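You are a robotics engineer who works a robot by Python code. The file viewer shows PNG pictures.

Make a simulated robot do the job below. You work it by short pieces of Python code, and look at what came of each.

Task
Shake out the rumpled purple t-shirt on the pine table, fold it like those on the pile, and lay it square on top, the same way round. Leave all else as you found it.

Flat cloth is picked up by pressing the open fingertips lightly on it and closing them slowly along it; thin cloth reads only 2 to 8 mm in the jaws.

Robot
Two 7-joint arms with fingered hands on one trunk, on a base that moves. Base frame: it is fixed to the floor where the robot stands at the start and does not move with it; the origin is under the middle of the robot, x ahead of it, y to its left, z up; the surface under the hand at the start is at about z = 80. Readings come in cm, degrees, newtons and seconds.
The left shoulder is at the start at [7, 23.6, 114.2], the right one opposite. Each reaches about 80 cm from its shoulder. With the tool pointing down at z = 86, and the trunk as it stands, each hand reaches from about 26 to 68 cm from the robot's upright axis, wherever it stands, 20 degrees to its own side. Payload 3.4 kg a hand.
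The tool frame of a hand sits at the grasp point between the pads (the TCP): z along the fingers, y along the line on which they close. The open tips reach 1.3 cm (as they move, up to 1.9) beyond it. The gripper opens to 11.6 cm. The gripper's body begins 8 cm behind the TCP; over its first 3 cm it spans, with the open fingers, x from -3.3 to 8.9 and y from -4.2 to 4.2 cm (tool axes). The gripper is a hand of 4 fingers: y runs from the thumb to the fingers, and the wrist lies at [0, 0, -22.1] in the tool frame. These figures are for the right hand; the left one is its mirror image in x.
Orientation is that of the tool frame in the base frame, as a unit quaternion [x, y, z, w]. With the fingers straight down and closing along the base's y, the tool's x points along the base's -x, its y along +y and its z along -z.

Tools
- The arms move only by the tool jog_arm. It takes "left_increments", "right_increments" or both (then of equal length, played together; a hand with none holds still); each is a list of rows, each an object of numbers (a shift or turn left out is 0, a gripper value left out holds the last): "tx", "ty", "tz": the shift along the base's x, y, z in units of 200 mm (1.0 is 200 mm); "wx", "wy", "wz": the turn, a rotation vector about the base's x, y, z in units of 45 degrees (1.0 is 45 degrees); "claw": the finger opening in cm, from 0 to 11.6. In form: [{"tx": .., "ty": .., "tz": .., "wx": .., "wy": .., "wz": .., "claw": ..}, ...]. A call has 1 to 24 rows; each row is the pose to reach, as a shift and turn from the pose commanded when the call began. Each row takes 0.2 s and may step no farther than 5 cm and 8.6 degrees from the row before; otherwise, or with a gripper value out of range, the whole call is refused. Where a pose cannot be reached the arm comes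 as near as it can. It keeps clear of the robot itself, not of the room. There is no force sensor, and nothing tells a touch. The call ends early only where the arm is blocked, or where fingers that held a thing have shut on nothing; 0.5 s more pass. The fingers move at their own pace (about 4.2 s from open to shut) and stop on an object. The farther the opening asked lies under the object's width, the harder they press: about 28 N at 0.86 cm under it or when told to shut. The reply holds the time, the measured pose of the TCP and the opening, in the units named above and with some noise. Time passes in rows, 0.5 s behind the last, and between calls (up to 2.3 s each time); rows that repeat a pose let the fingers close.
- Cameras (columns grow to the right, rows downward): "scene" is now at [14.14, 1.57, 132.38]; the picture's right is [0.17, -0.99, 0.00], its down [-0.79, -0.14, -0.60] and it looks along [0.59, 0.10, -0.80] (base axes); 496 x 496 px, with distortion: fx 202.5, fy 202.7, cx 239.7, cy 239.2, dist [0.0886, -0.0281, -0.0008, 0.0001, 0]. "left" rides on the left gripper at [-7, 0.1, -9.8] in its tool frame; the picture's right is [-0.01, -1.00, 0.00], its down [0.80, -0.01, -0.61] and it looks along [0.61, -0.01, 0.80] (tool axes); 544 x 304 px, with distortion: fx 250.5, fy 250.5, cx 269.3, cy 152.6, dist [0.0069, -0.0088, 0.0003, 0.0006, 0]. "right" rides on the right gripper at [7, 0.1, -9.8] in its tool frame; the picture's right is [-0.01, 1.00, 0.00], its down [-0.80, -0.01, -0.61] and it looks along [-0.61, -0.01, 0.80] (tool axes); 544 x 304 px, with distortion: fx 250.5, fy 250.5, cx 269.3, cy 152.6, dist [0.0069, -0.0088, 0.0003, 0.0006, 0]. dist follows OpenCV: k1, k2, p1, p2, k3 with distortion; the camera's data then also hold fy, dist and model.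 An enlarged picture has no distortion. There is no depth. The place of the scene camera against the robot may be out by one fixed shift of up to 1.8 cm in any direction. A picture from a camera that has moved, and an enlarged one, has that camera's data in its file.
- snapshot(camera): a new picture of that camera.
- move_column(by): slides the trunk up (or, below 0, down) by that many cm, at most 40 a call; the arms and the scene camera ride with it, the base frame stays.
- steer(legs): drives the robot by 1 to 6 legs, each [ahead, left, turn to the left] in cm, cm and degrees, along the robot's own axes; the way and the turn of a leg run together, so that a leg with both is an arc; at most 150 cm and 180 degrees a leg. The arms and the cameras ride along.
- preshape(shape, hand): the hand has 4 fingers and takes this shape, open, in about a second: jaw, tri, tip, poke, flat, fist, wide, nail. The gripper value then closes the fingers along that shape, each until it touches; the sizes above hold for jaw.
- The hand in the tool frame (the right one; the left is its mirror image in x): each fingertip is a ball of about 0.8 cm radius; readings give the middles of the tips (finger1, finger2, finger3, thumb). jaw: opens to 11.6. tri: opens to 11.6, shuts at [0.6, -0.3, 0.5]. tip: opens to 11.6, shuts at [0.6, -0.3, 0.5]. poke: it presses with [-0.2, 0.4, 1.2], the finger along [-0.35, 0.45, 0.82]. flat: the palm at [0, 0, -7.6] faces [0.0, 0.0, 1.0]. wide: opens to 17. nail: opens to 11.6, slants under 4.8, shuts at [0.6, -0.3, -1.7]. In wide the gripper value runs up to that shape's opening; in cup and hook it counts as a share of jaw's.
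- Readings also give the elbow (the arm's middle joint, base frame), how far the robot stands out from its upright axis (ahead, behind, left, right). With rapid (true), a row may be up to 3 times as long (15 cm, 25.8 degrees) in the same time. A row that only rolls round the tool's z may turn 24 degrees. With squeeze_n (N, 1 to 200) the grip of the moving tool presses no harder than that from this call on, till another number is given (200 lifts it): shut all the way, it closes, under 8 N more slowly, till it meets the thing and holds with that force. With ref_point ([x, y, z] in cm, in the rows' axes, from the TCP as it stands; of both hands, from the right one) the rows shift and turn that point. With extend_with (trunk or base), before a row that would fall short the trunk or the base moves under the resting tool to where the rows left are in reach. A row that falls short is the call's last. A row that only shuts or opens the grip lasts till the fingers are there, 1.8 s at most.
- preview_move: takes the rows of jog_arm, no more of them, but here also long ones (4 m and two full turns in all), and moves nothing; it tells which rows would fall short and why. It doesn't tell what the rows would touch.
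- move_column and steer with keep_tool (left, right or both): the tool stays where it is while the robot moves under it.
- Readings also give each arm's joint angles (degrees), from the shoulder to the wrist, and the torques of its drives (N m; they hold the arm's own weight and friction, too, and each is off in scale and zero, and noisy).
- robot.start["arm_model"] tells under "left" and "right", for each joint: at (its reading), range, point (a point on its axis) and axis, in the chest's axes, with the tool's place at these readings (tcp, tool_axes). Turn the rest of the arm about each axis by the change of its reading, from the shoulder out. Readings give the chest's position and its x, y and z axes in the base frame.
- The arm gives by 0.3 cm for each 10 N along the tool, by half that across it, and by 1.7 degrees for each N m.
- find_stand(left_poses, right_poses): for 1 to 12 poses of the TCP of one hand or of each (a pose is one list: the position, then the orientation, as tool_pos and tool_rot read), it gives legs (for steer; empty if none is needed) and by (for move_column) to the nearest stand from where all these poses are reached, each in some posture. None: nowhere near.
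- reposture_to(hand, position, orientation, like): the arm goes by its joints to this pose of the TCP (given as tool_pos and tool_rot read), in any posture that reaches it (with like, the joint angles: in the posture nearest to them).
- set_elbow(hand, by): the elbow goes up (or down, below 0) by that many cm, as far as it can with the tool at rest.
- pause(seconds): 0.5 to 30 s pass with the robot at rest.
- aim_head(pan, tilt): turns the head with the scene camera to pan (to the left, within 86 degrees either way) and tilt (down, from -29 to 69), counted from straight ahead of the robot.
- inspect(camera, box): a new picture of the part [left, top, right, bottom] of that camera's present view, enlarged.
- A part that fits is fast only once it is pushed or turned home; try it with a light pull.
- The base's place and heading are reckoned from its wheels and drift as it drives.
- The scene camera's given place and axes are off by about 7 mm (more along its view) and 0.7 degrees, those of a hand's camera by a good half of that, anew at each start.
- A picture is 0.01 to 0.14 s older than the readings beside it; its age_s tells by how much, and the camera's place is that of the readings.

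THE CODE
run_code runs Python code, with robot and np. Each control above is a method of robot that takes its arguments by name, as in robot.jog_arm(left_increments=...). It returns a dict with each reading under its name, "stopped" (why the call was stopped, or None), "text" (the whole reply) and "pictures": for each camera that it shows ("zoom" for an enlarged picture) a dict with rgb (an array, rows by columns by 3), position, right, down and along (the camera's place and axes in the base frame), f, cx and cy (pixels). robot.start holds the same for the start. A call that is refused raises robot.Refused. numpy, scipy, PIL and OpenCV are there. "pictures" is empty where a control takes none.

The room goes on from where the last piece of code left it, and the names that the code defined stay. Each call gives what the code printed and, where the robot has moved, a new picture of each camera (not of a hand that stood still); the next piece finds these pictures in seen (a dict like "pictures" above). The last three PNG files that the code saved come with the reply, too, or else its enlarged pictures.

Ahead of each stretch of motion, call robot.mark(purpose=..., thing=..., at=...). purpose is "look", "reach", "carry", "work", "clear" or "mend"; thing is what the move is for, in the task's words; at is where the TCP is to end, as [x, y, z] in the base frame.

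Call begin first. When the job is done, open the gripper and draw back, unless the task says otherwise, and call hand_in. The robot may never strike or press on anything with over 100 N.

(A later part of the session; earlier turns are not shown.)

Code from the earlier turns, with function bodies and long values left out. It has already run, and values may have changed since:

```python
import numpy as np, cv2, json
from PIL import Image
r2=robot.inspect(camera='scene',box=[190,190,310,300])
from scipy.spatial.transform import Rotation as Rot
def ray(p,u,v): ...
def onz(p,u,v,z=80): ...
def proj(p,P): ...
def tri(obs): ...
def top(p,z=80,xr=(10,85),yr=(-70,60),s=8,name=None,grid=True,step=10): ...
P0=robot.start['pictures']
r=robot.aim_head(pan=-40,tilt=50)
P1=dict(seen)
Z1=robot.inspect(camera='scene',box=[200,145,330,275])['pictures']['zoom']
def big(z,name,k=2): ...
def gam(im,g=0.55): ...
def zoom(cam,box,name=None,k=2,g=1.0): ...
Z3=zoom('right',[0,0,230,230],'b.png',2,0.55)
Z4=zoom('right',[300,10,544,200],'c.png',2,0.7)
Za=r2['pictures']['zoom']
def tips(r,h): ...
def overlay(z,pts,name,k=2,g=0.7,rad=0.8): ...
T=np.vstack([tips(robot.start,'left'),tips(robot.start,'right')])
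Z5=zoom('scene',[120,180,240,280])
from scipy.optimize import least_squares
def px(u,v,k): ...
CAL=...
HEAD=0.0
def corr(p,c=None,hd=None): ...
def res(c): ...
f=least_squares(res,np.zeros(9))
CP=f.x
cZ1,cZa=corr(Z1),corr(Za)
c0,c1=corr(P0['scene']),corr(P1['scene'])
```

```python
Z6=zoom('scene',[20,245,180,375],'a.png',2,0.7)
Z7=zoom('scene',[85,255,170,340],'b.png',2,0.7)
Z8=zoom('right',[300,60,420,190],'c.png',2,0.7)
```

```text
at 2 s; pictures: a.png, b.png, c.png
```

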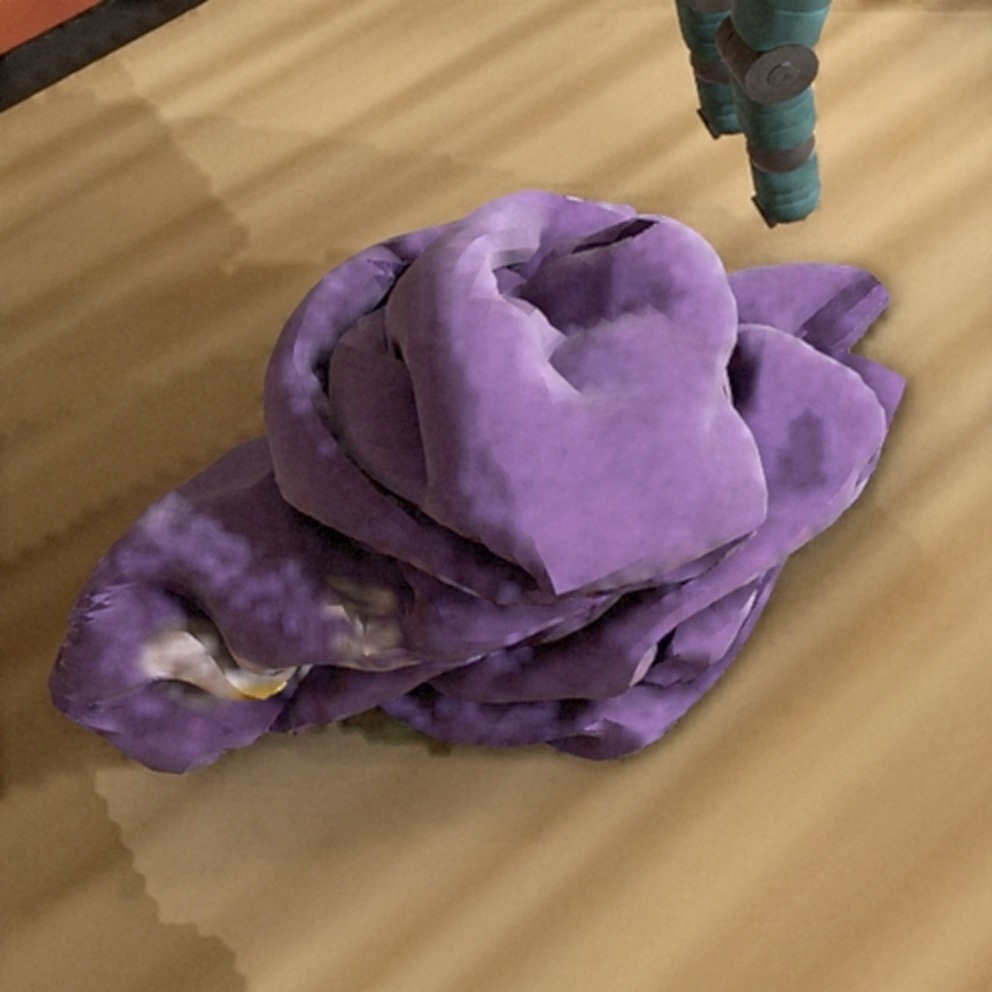

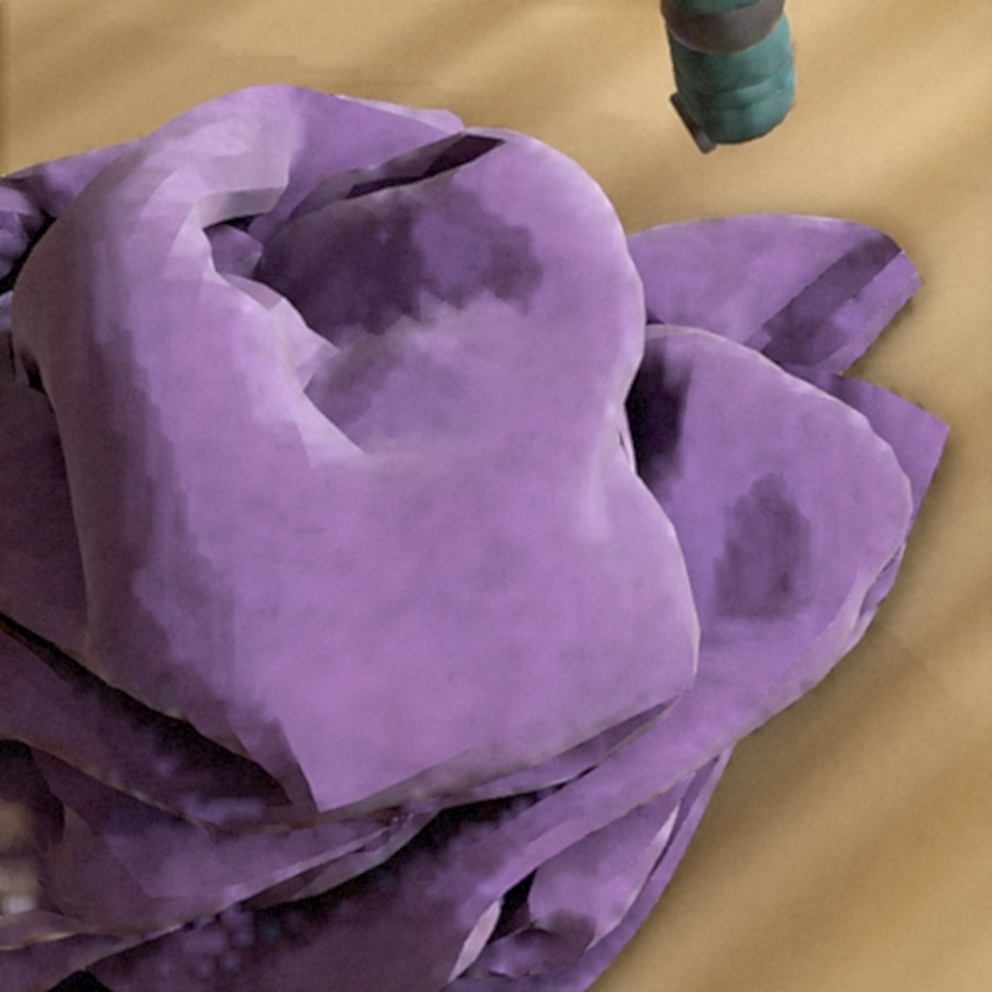

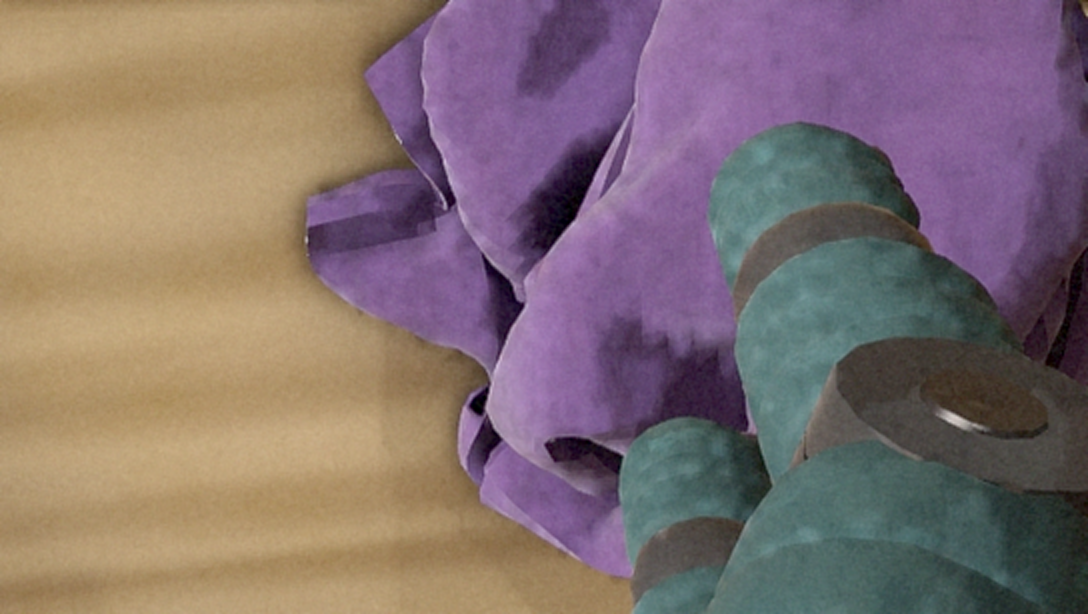

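```python
AM=robot.start['arm_model']
def fk(h,q,full=False):
    m=AM[h]; R=np.eye(3); t=np.zeros(3); pts=[];axs=[]
    for i in range(7):
        a=np.array(m['axis'][i]);a=a/np.linalg.norm(a);p=np.array(m['point'][i])
        pts.append(R@p+t);axs.append(R@a)
        Ri=Rot.from_rotvec(a*np.radians(q[i]-m['at'][i])).as_matrix()
        t=R@(p-Ri@p)+t; R=R@Ri
    P=R@np.array(m['tcp'])+t; M=R@np.array(m['tool_axes']).T
    return (P,M,pts,axs) if full else (P,M)
def ik(h,P,M,q0,iters=120):
    rg=np.array(AM[h]['range']);lo=rg[:,0]+2;hi=rg[:,1]-2
    q=np.clip(np.array(q0,float),lo,hi)
    for it in range(iters):
        p,m,pts,axs=fk(h,q,True)
        e=np.r_[P-p,20*Rot.from_matrix(M@m.T).as_rotvec()]
        if np.linalg.norm(e)<0.05:break
        J=np.array([np.r_[np.cross(a,p-c),20*a] for c,a in zip(pts,axs)]).T
        n=np.linalg.norm(e); e2=e*min(1,8/n)
        free=np.ones(7)
        for _ in range(3):
            Jf=J*free; dq=np.degrees(Jf.T@np.linalg.solve(Jf@Jf.T+4*np.eye(6),e2))
            bad=((q<=lo)&(dq<0))|((q>=hi)&(dq>0))
            if not bad.any():break
            free[bad]=0
        q=np.clip(q+dq,lo,hi)
    return q,float(np.linalg.norm(e))
TH=10.2
RT=Rot.from_euler('z',TH,degrees=True)
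def B(u,v=None,z=None):
    return RT.apply(np.array(u if v is None else [u,v,z],float))
def U(P): return RT.inv().apply(np.array(P,float))
DOWN=Rot.from_quat([0,1,0,0])
def ori(spin=0,tilt=0,az=0):
    # table frame: spin about vertical from the default; then fingers tilted by 'tilt' toward azimuth az
    ax=np.array([np.sin(np.radians(az)),-np.cos(np.radians(az)),0])
    return RT*Rot.from_rotvec(ax*np.radians(tilt))*Rot.from_euler('z',spin,degrees=True)*DOWN
ST=dict(robot.start); CMD={}
def sync(r,hands=('left','right')):
    global HEAD
    for k,v in r.items():
        if k not in('pictures',): ST[k]=v
    HEAD=ST['robot x, y, heading'][2]
    for h in hands: CMD[h]=[np.array(ST[h+'_tool_pos'],float),Rot.from_quat(ST[h+'_tool_rot']),CMD[h][2] if h in CMD else 11.6]
sync(r)
def show():
    for h in('left','right'):
        R=Rot.from_quat(ST[h+'_tool_rot'])
        print(h,'uvz',U(ST[h+'_tool_pos']).round(1),'z',U(R.apply([0,0,1])).round(2),'y',U(R.apply([0,1,0])).round(2),'gap',ST[h+'_finger_gap'],'q',np.round(ST[h+'_joint angles']).astype(int).tolist(),'tq',ST[h+'_joint torques'],'elb',U(ST[h+'_elbow']).round(0))
    b=ST['robot x, y, heading'];print('t',ST['time_s'],'base uv',U([b[0],b[1],0])[:2].round(1),'hd',round(b[2]-TH,1),'chest z',ST['chest position'][2],'stopped',ST['stopped'])
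from scipy.interpolate import PchipInterpolator
from scipy.spatial.transform import Slerp
def plan(L=None,R=None,v=4.0,w=7.5,ease=True,nmin=2,start=None):
    # L,R: lists of (uvz, Rotation|None, claw|None), same length; smooth path through them
    W={h:x for h,x in(('left',L),('right',R)) if x}
    n=len(next(iter(W.values()))); K={}
    for h,x in W.items():
        s0=(start or CMD)[h]
        ps=[s0[0]];rs=[s0[1]];cs=[s0[2]]
        for a in x:
            a=list(a)+[None]*(3-len(a))
            ps.append(ps[-1] if a[0] is None else B(a[0]));rs.append(rs[-1] if a[1] is None else a[1]);cs.append(cs[-1] if a[2] is None else a[2])
        K[h]=(np.array(ps),Rot.concatenate(rs),np.array(cs,float))
    d=np.array([max(0.3,*[max(np.linalg.norm(K[h][0][i+1]-K[h][0][i])/v,np.degrees((K[h][1][i+1]*K[h][1][i].inv()).magnitude())/w) for h in K]) for i in range(n)])
    t=np.r_[0,np.cumsum(d)]
    N=max(nmin,int(np.ceil(t[-1]))+(2 if ease else 0))
    while True:
        sp=np.ones(N)
        if ease and N>=4: sp[0]=sp[-1]=0.4;sp[1]=sp[-2]=0.75
        tt=np.clip(np.cumsum(sp)/sp.sum()*t[-1],0,t[-1]);out={};ok=True
        for h,(ps,rs,cs) in K.items():
            P=PchipInterpolator(t,ps)(tt) if n>1 else ps[0]+np.outer(tt/t[-1],ps[1]-ps[0])
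            Q=Slerp(t,rs)(tt);C=np.interp(tt,t,cs)
            out[h]=[(P[i],Q[i],float(C[i])) for i in range(N)]
            PP=np.vstack([ps[0],P]);QQ=Rot.concatenate([rs[0],Q])
            if np.linalg.norm(np.diff(PP,axis=0),axis=1).max()>max(4.9,v*1.15 if v>5 else 0) or np.degrees((QQ[1:]*QQ[:-1].inv()).magnitude()).max()>max(8.5,w*1.1 if w>8.5 else 0): ok=False
        if ok:return out
        N+=1
def rows(seq,p0,r0):
    o=[]
    for P,Q,c in seq:
        d=(P-p0)/20;w=np.degrees((Q*r0.inv()).as_rotvec())/45
        o.append(dict(tx=float(d[0]),ty=float(d[1]),tz=float(d[2]),wx=float(w[0]),wy=float(w[1]),wz=float(w[2]),claw=float(np.clip(c,0,17))))
    return o
def prev(pl):
    N=len(next(iter(pl.values())));idx=sorted(set(np.linspace(0,N-1,min(N,24)).round().astype(int)))
    r=robot.preview_move(**{h+'_increments':rows([s[i] for i in idx],*CMD[h][:2]) for h,s in pl.items()})
    print(N,'rows;',r['text'][:900]);return r
PIC={}
def run(pl,**kw):
    N=len(next(iter(pl.values())));k=int(np.ceil(N/24));ed=np.linspace(0,N,k+1).round().astype(int)
    for a,b in zip(ed[:-1],ed[1:]):
        r=robot.jog_arm(**{h+'_increments':rows(s[a:b],*CMD[h][:2]) for h,s in pl.items()},**kw)
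        sync(r,());PIC.update(r['pictures'])
        bad=False
        for h,s in pl.items():
            CMD[h]=[np.array(s[b-1][0]),s[b-1][1],s[b-1][2]]
            e=np.linalg.norm(CMD[h][0]-np.array(r[h+'_tool_pos']))
            if e>1.0: print(h,'off by',round(e,2));bad=True
        if r['stopped'] or bad:
            print('STOP',r['stopped'],r['text'][-500:]);sync(r);return False
    return True
def cat(*pls):
    return {h:sum([p[h] for p in pls],[]) for h in pls[0]}
def last(pl): return {h:s[-1] for h,s in pl.items()}
def mark(p,t,uvz): robot.mark(purpose=p,thing=t,at=[round(float(x),1) for x in B(uvz)])
def utop(p,z=80,ur=(5,95),vr=(-55,60),s=8,name=None,step=10,g=0.75):
    q=dict(p)
    for k in('position','right','down','along'):q[k]=U(p[k])
    q['rgb']=gam(p['rgb'],g)
    return top(q,z,ur,vr,s,name,True,step)
print(U([47.3,-7.2,81.7]),U([43.6,-6,81.2]),U([39.1,5.5,89]))
print(fk('right',ST['right_joint angles']))
utop(cZa,z=81,ur=(30,70),vr=(-25,20),s=20,name='a.png',step=5)
```

```text
[ 45.27744213 -15.46231659  81.7       ] [ 41.84842007 -13.62606833  81.2       ] [39.45601434 -1.5109375  89.        ]
(array([ 38.77025021, -12.54088349, -11.19982371]), array([[-1.00000248e+00,  2.44483027e-03,  2.55395673e-03],
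       [ 2.44108024e-03,  9.99998227e-01,  9.23339605e-05],
       [-2.55492428e-03,  9.37772966e-05, -1.00000523e+00]]))
at 2 s; pictures: a.png
```

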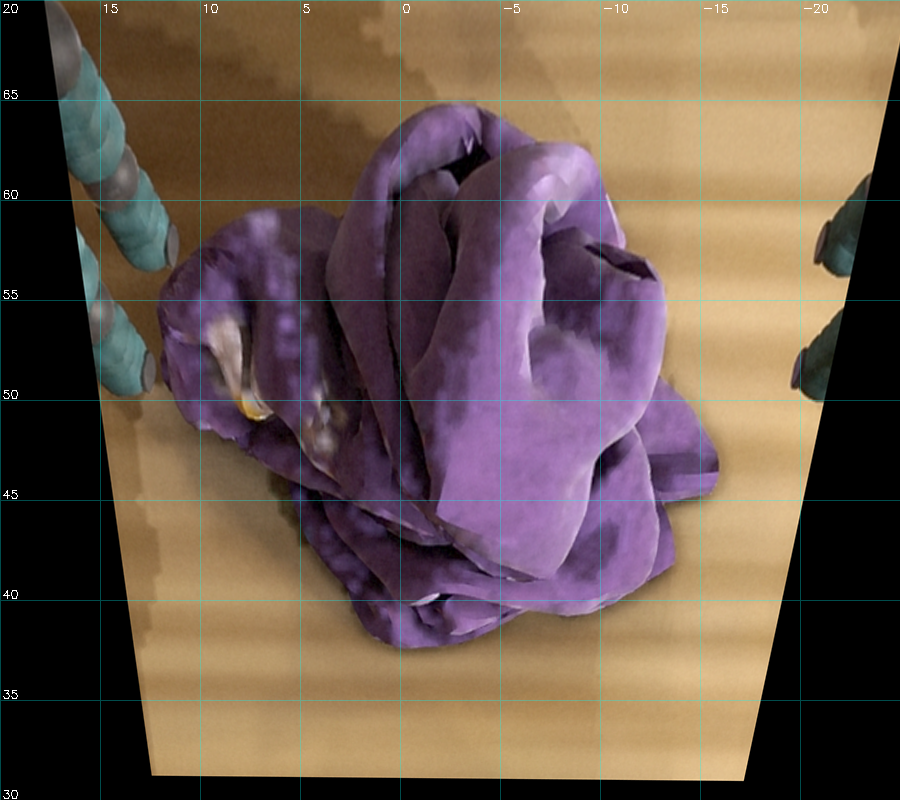

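```python
mark('reach','rumpled purple t-shirt',(47.3,-16,92))
r=robot.steer(legs=[[0,0,10.3]]);sync(r)
r=robot.aim_head(pan=0,tilt=52);sync(r);show()
pl=plan(R=[((47.3,-17,91),ori(90),6.0)])
prev(pl)
```

```text
left uvz [ 35.5  20.9 103. ] z [-0. -0. -1.] y [-0.01  1.   -0.  ] gap 11.59 q [115, 64, -94, 128, -70, 98, -24] tq [7.81, -1.57, 4.77, -1.13, -0.24, -0.09, 0.07] elb [ 20.  47. 120.]
right uvz [ 39.3 -12.2 102.8] z [-0.  0. -1.] y [-0.  1.  0.] gap 11.59 q [142, 35, -127, 116, -52, 74, 152] tq [8.69, -1.24, 4.86, -3.65, 0.05, 0.08, 0.06] elb [ 23. -37. 132.]
t 4.3 base uv [ 0.2 -0.3] hd 0.2 chest z 114.16 stopped None
14 rows; every row is in reach
right fingertips at the last pose, as now bent (base frame): [[43.3, -11.5, 90.5], [42.6, -7.7, 90.5], [55.6, -5.4, 90.5], [56.3, -9.1, 90.5]]
at 4 s; pictures: scene, right, left
```

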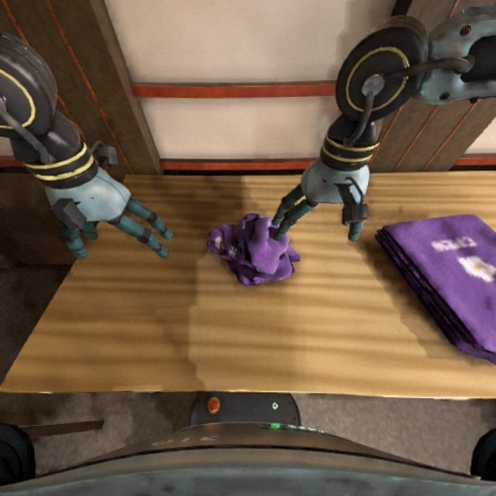

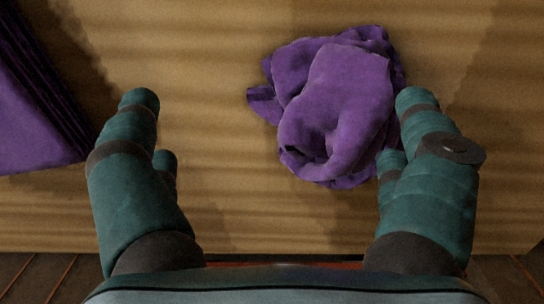

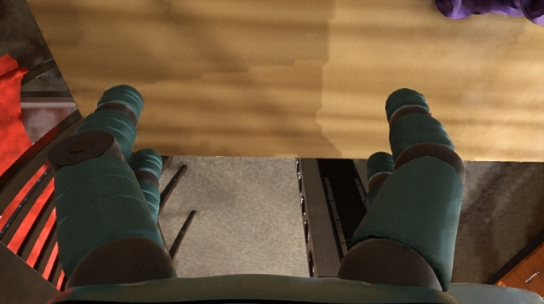

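```python
P2=dict(seen)
Z9=zoom('right',[230,20,420,190],'a.png',2,0.7)
mark('reach','rumpled purple t-shirt',(47.3,-17,91))
run(pl);show()
Z10=zoom('right',[150,0,400,220],'b.png',2,0.7)
```

```text
left uvz [ 35.5  20.9 103. ] z [-0. -0. -1.] y [-0.01  1.   -0.  ] gap 11.59 q [115, 64, -94, 128, -70, 98, -24] tq [7.71, -1.52, 4.85, -1.12, -0.24, -0.09, 0.07] elb [ 20.  47. 120.]
right uvz [ 47.2 -17.   91.1] z [-0. -0. -1.] y [-1.  0.  0.] gap 5.94 q [117, 39, -125, 103, -72, 70, 55] tq [11.49, -1.0, 6.18, -1.9, -0.02, 0.11, 0.11] elb [ 28. -39. 123.]
t 8.2 base uv [ 0.2 -0.3] hd 0.2 chest z 114.2 stopped None
at 8 s; pictures: scene, right, a.png, b.png
```

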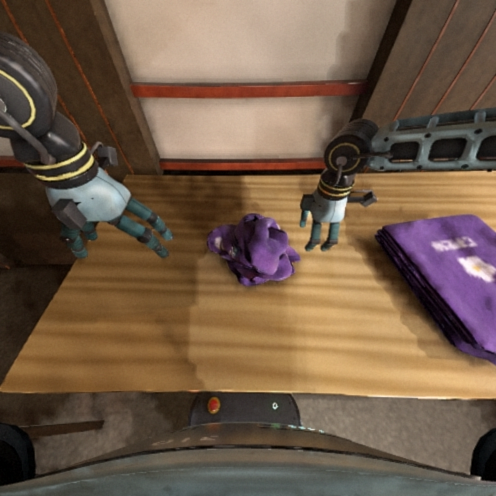

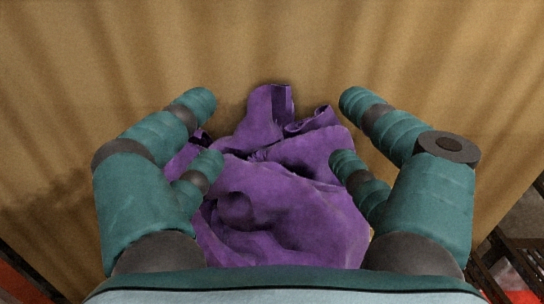

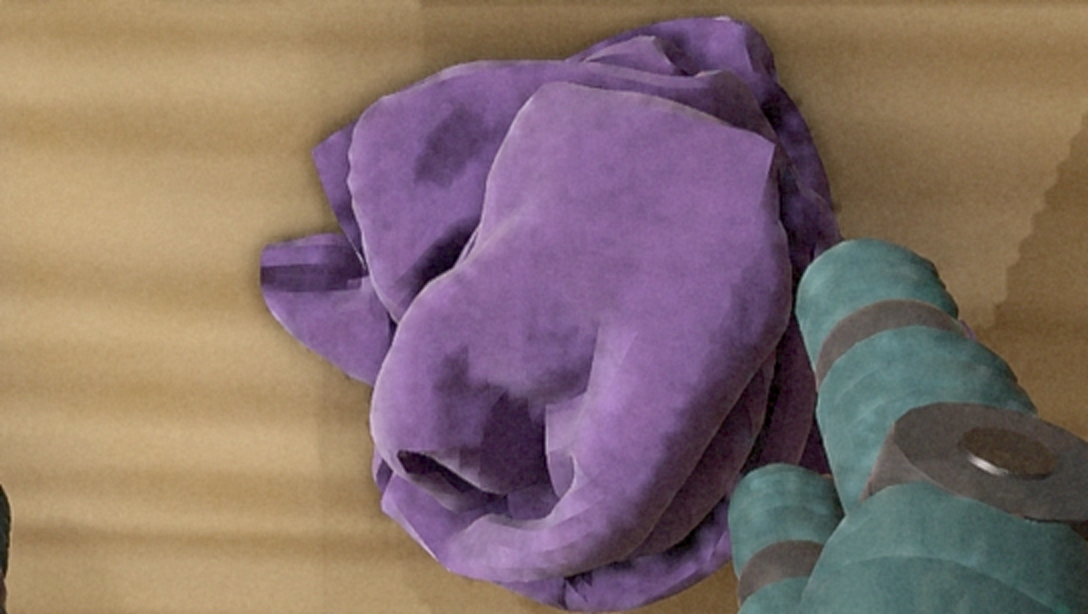

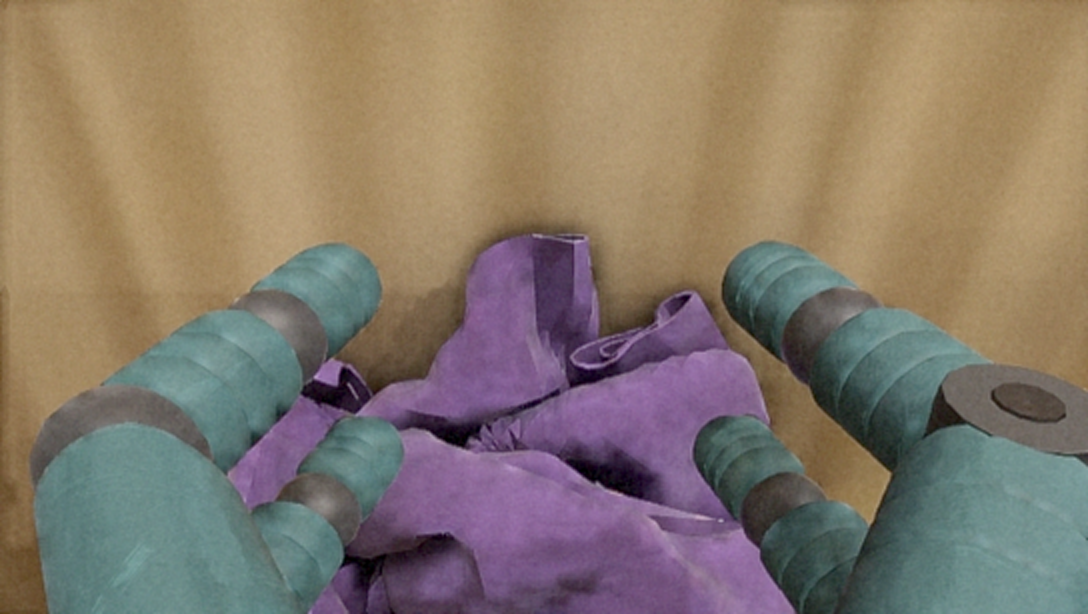

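```python
def T2(obs):
    X,e=tri(obs);return U(X).round(2),e
print(T2([(Z9,*px(261,252,2)),(Z10,*px(587,237,2))]))
print(T2([(Z9,*px(262,285,2)),(Z10,*px(532,235,2))]))
print(T2([(Z9,*px(313,152,2)),(Z10,*px(694,292,2))]))
print(T2([(Z4,*px(367,213,2)),(Z10,*px(694,292,2))]))
print(T2([(Z9,*px(773,143,2)),(Z4,*px(838,150,2))]))
utop(Z10,z=81,ur=(36,58),vr=(-24,-4),s=35,name='a.png',step=2)
```

```text
(array([ 45.77, -15.6 ,  80.65]), [0.31, 0.31])
(array([ 47.36, -15.6 ,  80.24]), [0.2, 0.2])
(array([ 42.23, -13.6 ,  80.37]), [0.31, 0.31])
(array([ 42.19, -13.64,  80.53]), [0.29, 0.29])
(array([39.57, -1.46, 89.18]), [0.02, 0.02])
at 8 s; pictures: a.png
```

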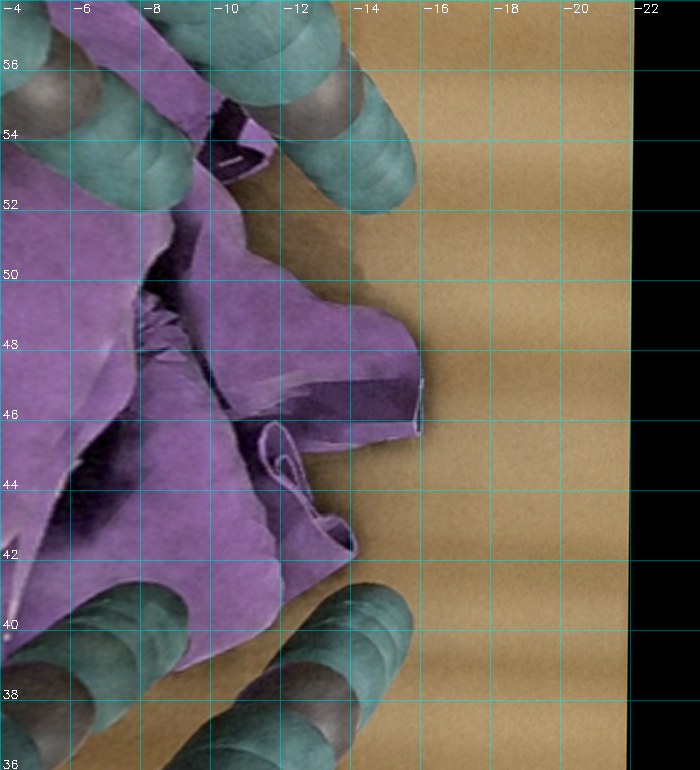

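```python
print(ST['right_fingertips'])
mark('reach','rumpled purple t-shirt',(47.5,-15.5,81.4))
run(plan(R=[((47.5,-16.2,85),None,4.8),((47.5,-15.5,81.5),None,4.8)],v=2.5));show()
print(ST['right_fingertips'])
Z=zoom('right',[150,0,400,220],'b.png',2,0.7)
```

```text
[[1.9, 3.84, 0.52], [-1.88, 3.82, 0.46], [-1.96, -3.8, 0.39], [1.98, -3.77, 0.53]]
left uvz [ 35.5  20.9 103. ] z [-0. -0. -1.] y [-0.01  1.   -0.  ] gap 11.59 q [115, 64, -94, 128, -70, 98, -24] tq [7.94, -1.47, 4.91, -1.21, -0.22, -0.11, 0.09] elb [ 20.  47. 120.]
right uvz [ 47.3 -15.6  81.5] z [-0. -0. -1.] y [-1.  0.  0.] gap 4.76 q [104, 34, -126, 98, -82, 61, 59] tq [12.18, -0.5, 5.96, -1.03, -0.04, 0.08, 0.09] elb [ 31. -37. 118.]
t 9.8 base uv [ 0.2 -0.3] hd 0.2 chest z 114.18 stopped None
[[1.88, 3.14, 0.42], [-1.89, 3.16, 0.38], [-1.87, -3.2, 0.39], [1.85, -3.14, 0.52]]
at 10 s; pictures: scene, right, b.png
```

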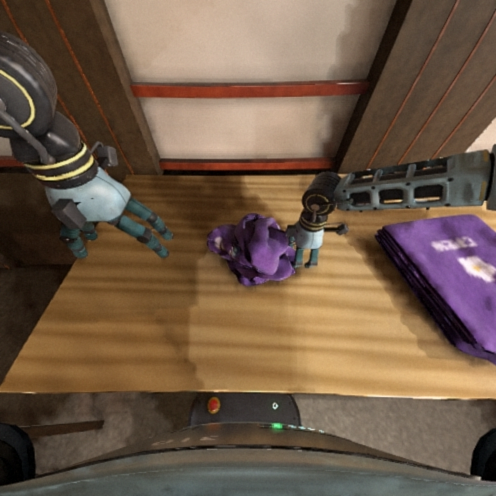

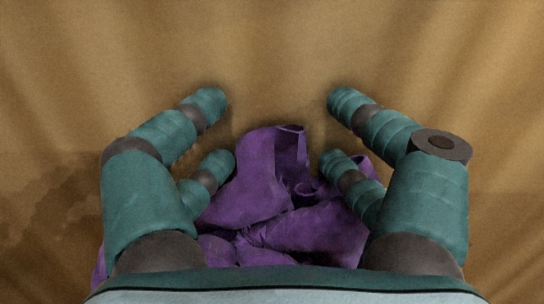

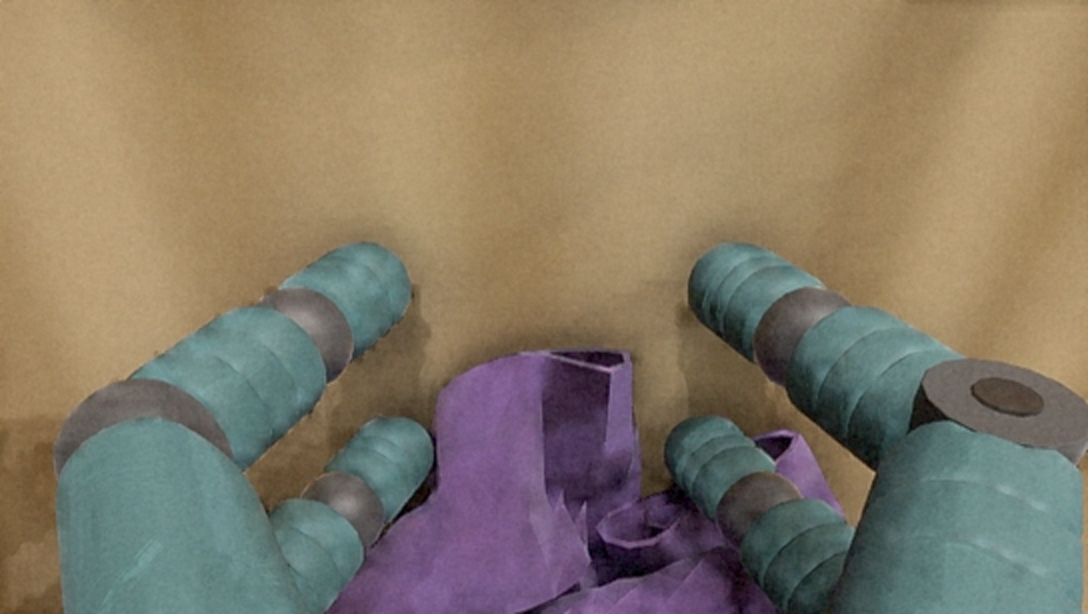

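```python
def hold(n,**cl):
    return {h:[(CMD[h][0],CMD[h][1],c)]*n for h,c in cl.items()}
def grip(hs,dz=0,to=0,step=0.55):
    n=int(np.ceil(max(abs(CMD[h][2]-to) for h in hs)/step))
    pl={h:[(CMD[h][0]+np.array([0,0,dz]),CMD[h][1],float(c)) for c in np.linspace(CMD[h][2],to,n+1)[(0 if dz else 1):]]+[(CMD[h][0]+np.array([0,0,dz]),CMD[h][1],to)]*2 for h in hs}
    return run(pl)
mark('reach','rumpled purple t-shirt',(47.5,-15.5,81.2))
grip(['right'],dz=-0.3);show();print(ST['right_fingertips'])
Z=zoom('right',[150,40,400,260],'b.png',2,0.7)
mark('work','shake out the purple t-shirt',(47.5,-17,92))
run(plan(R=[((47.5,-17,92),None,None)],v=3));show();print(ST['right_fingertips'])
```

```text
left uvz [ 35.4  20.9 103. ] z [-0. -0. -1.] y [-0.01  1.   -0.  ] gap 11.59 q [115, 64, -94, 128, -70, 98, -24] tq [7.81, -1.83, 4.79, -1.38, -0.22, -0.09, 0.07] elb [ 20.  47. 120.]
right uvz [ 47.3 -15.5  81.5] z [-0. -0. -1.] y [-1.  0.  0.] gap 0.0 q [104, 34, -126, 98, -82, 61, 59] tq [9.77, -1.09, 4.51, -1.84, -0.26, -0.29, 0.0] elb [ 31. -37. 118.]
t 14.8 base uv [ 0.2 -0.3] hd 0.2 chest z 114.18 stopped None
[[1.94, 0.5, 0.55], [-1.91, 0.86, 0.49], [-1.91, -0.78, 0.39], [1.87, -0.4, 0.52]]
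left uvz [ 35.5  20.9 103. ] z [-0. -0. -1.] y [-0.01  1.   -0.  ] gap 11.59 q [115, 64, -94, 128, -70, 98, -24] tq [7.93, -1.61, 4.93, -1.05, -0.24, -0.08, 0.08] elb [ 20.  47. 120.]
right uvz [ 47.4 -17.   92.1] z [-0. -0. -1.] y [-1.  0.  0.] gap 0.0 q [115, 41, -120, 103, -74, 73, 55] tq [11.53, -1.86, 6.36, -2.14, 0.06, 0.15, 0.09] elb [ 28. -39. 122.]
t 16.6 base uv [ 0.2 -0.3] hd 0.2 chest z 114.18 stopped None
[[1.94, 0.5, 0.55], [-1.91, 0.86, 0.49], [-1.91, -0.78, 0.39], [1.87, -0.4, 0.52]]
at 17 s; pictures: scene, right, b.png
```

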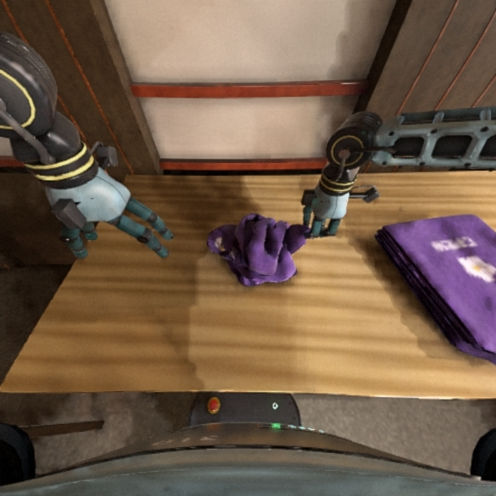

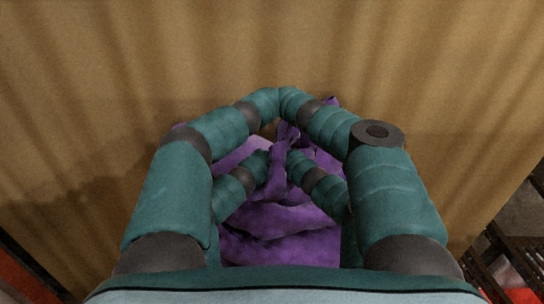

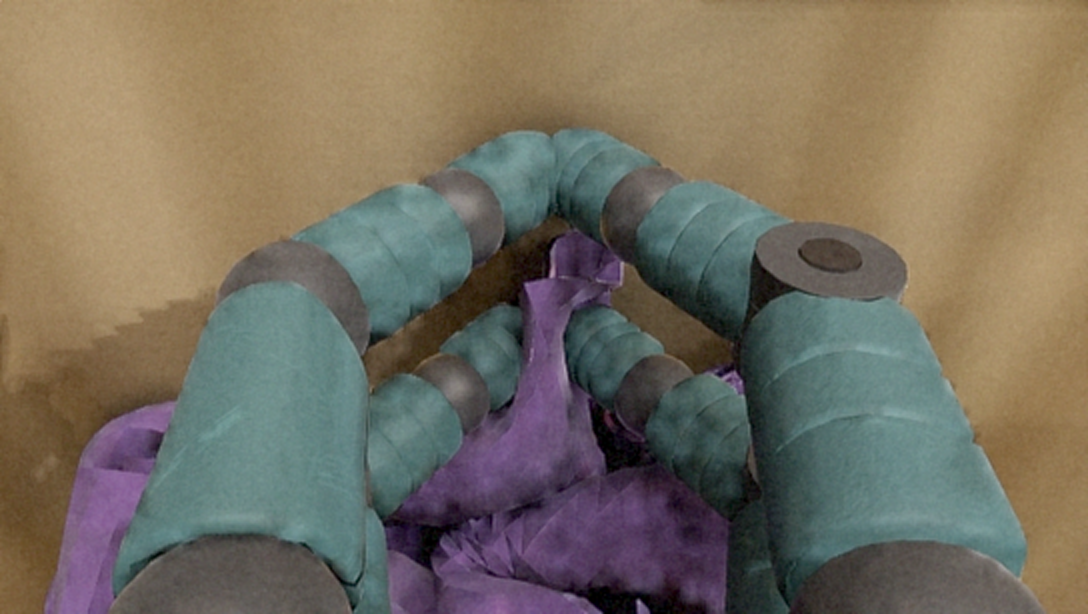

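```python
ZT=81.45
pl=plan(R=[((48,-13,112),ori(115,15,20),None),((50,-6,135),ori(150,45,20),None),((52,-3,153),ori(200,80,20),None)],v=4.3)
prev(pl)
```

```text
21 rows; every row is in reach
right fingertips at the last pose, as now bent (base frame): [[52.7, 6.2, 154.8], [52.1, 5.4, 151.1], [51.3, 6.9, 151.1], [52.1, 6.9, 154.8]]
at 17 s; pictures: scene
```

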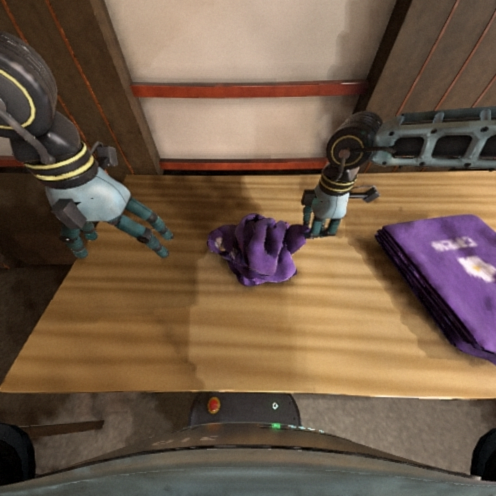

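```python
mark('work','shake out the purple t-shirt',(52,-3,173))
ok=run(pl);show()
if ok:
    r=robot.move_column(by=20);sync(r)
    r=robot.aim_head(pan=-4,tilt=32);sync(r);show();print(ST['right_fingertips'])
```

```text
left uvz [ 35.5  21.  103. ] z [-0. -0. -1.] y [-0.01  1.   -0.  ] gap 11.59 q [115, 64, -94, 128, -70, 98, -24] tq [7.8, -1.49, 4.94, -1.05, -0.23, -0.08, 0.07] elb [ 20.  47. 120.]
right uvz [ 52.   -3.  153.1] z [ 0.93  0.34 -0.18] y [ 0.34 -0.94 -0.  ] gap 0.0 q [149, 22, -88, 69, -92, 65, -49] tq [8.56, 0.92, 3.97, -3.68, -0.67, -0.76, 0.01] elb [ 21. -31. 137.]
t 22.3 base uv [ 0.2 -0.3] hd 0.2 chest z 114.2 stopped None
left uvz [ 35.5  21.  123. ] z [-0. -0. -1.] y [-0.01  1.   -0.  ] gap 11.59 q [114, 64, -93, 128, -70, 98, -24] tq [8.03, -1.35, 4.89, -1.11, -0.24, -0.1, 0.07] elb [ 20.  47. 140.]
right uvz [ 51.9  -3.  173. ] z [ 0.93  0.33 -0.18] y [ 0.34 -0.94 -0.  ] gap 0.0 q [150, 22, -89, 69, -91, 64, -49] tq [8.18, 0.39, 3.65, -3.99, -0.67, -0.83, 0.06] elb [ 20. -31. 157.]
t 27.3 base uv [ 0.2 -0.3] hd 0.2 chest z 134.19 stopped None
[[1.94, 0.5, 0.55], [-1.87, 0.77, 0.38], [-1.91, -0.78, 0.39], [1.87, -0.4, 0.52]]
at 27 s; pictures: scene, right, left
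```

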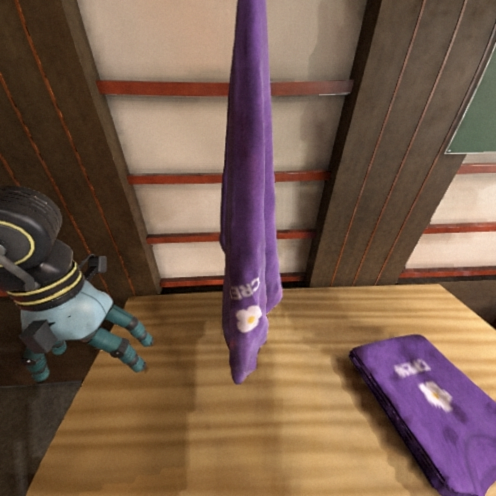

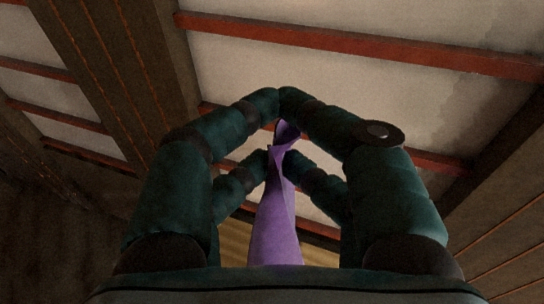

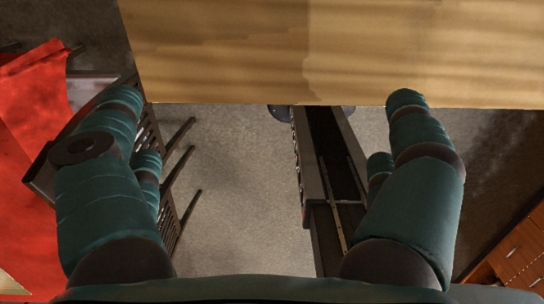

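```python
P3=dict(seen)
Za1=corr(zoom('scene',[170,170,330,400],'a.png',2,0.7))
Za2=corr(zoom('scene',[170,20,330,260],'b.png',2,0.6))
Za3=corr(zoom('scene',[195,195,285,285],'c.png',2,0.6))
def onu(p,x,y,u):
    o,r=ray(p,x,y);o,r=U(o),U(r);return o+r*(u-o[0])/r[0]
def onv(p,x,y,v):
    o,r=ray(p,x,y);o,r=U(o),U(r);return o+r*(v-o[1])/r[1]
c=corr(P3['scene'])
print(onu(c,220,240,52),onu(c,238,383,52),onu(c,282,297,52),onu(c,250,320,52))
```

```text
[ 52.           2.29354268 132.39885856] [52.         -0.95467245 72.21358628] [ 52.         -12.53789242 114.53504794] [ 52.          -4.52370646 106.07747144]
at 27 s; pictures: a.png, b.png, c.png
```

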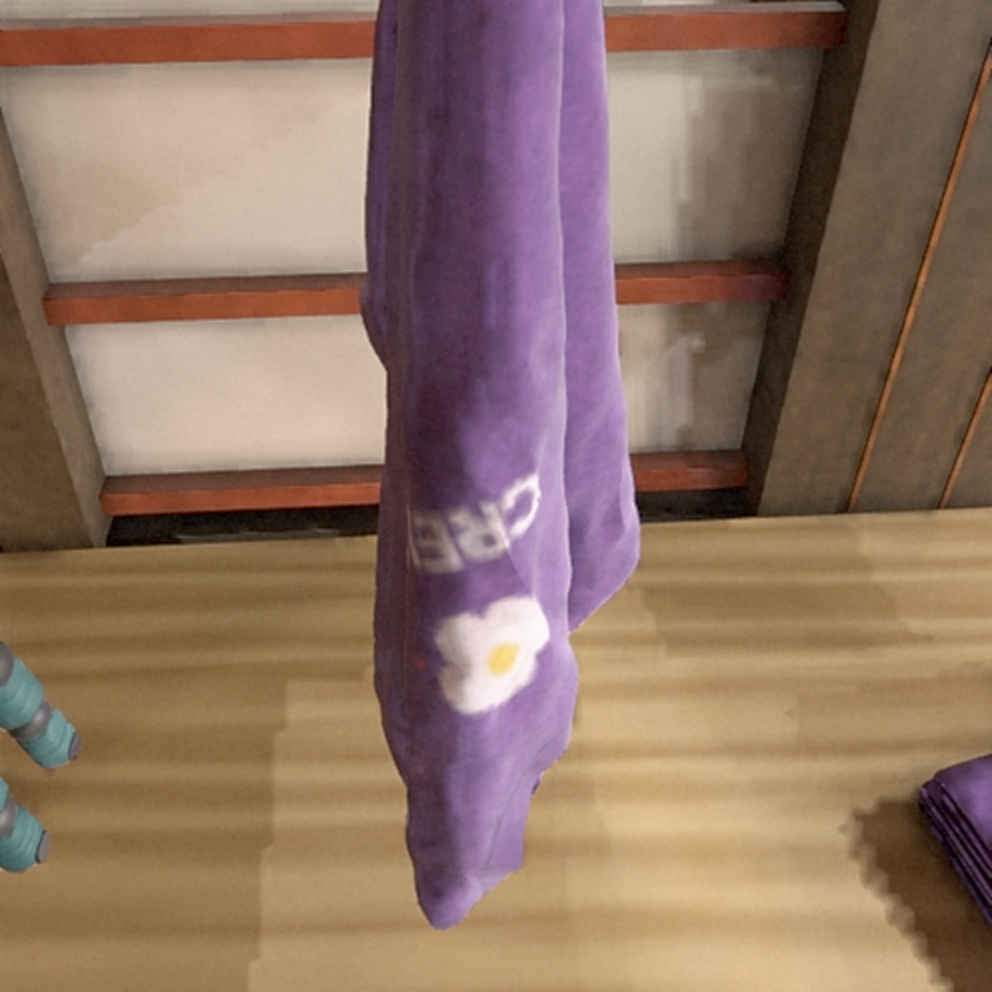

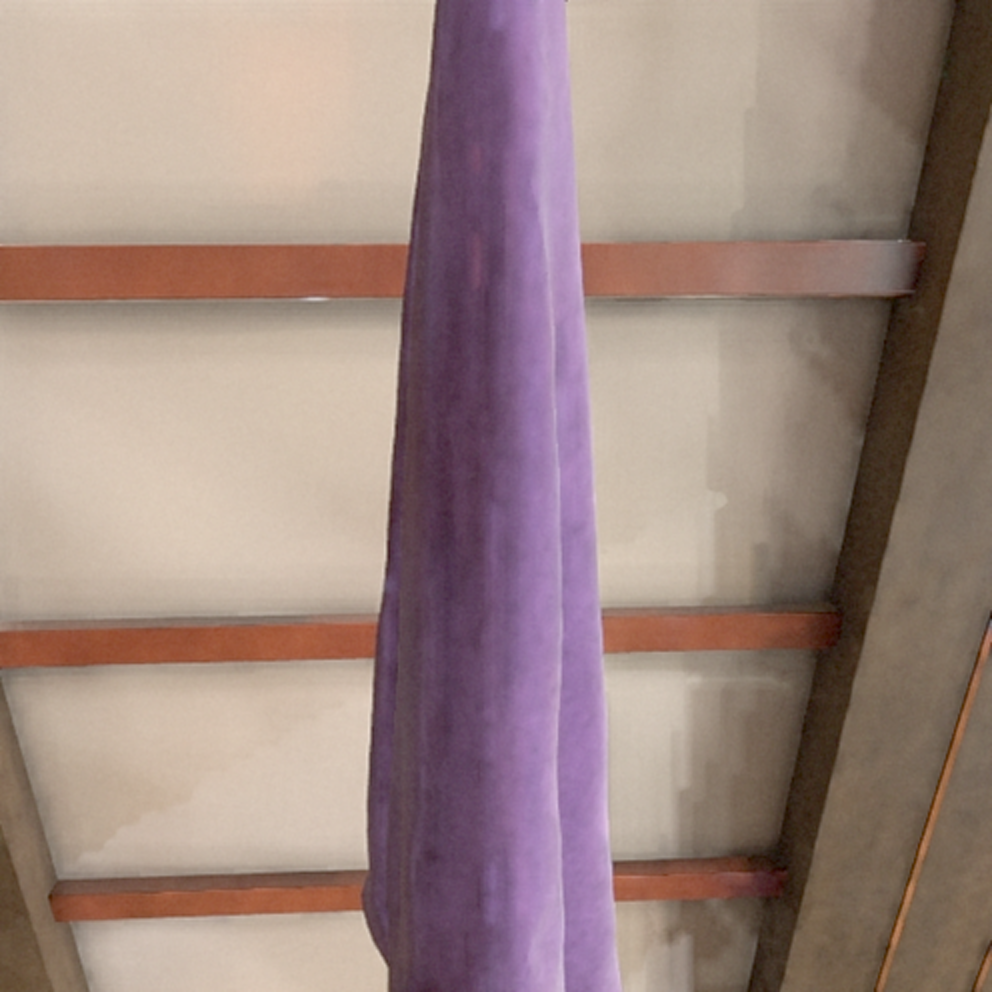

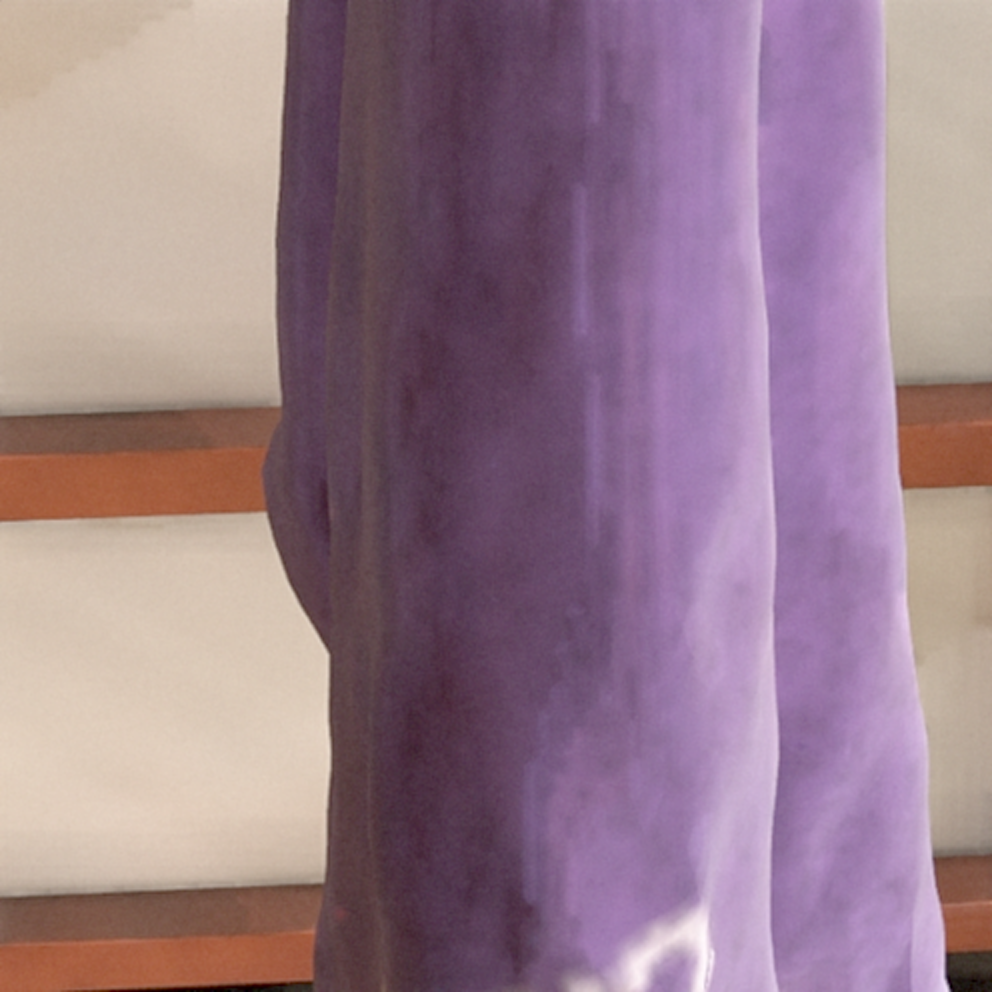

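```python
pl=plan(L=[((52,14,131),ori(-75,88,-75),8.0)],R=[((52,-3,173),ori(225,80,45),None)])
prev(pl)
```

```text
17 rows; every row is in reach
left fingertips at the last pose, as now bent (base frame): [[54.8, 25.2, 133.0], [54.7, 25.3, 129.2], [42.8, 19.7, 129.2], [42.8, 19.5, 133.0]]
right fingertips at the last pose, as now bent (base frame): [[52.6, 6.7, 174.8], [52.3, 5.7, 171.1], [51.1, 6.7, 171.1], [51.8, 7.1, 174.8]]
at 27 s; pictures: scene
```

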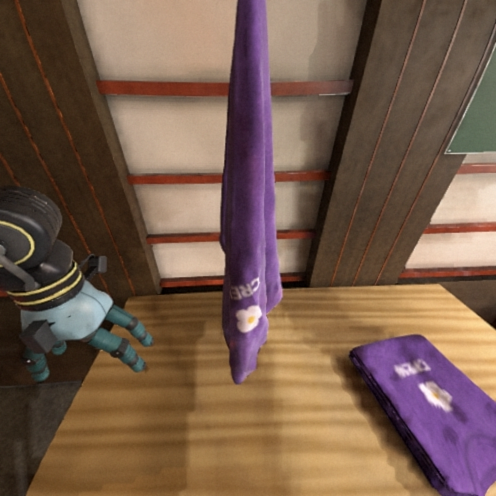

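```python
mark('reach','second hem corner of the purple t-shirt',(52,14,131))
run(pl);show()
Zs=corr(zoom('scene',[170,170,330,400],'a.png',2,0.7))
Zl=zoom('left',[120,0,420,260],'b.png',2,0.6)
```

```text
left uvz [ 52.   14.  131.1] z [ 0.26 -0.97 -0.03] y [0.97 0.26 0.  ] gap 7.87 q [65, 69, -64, 102, -15, 45, -172] tq [9.16, 3.12, 6.62, 1.43, 0.44, -0.12, 0.08] elb [ 18.  48. 130.]
right uvz [ 51.9  -3.  173. ] z [ 0.69  0.7  -0.18] y [ 0.71 -0.71  0.  ] gap 0.0 q [137, 28, -75, 64, -72, 59, -80] tq [9.14, -0.46, 4.61, -2.44, -0.1, -1.12, 0.04] elb [ 24. -34. 153.]
t 31.3 base uv [ 0.2 -0.3] hd 0.2 chest z 134.18 stopped None
at 32 s; pictures: scene, right, left, a.png, b.png
```

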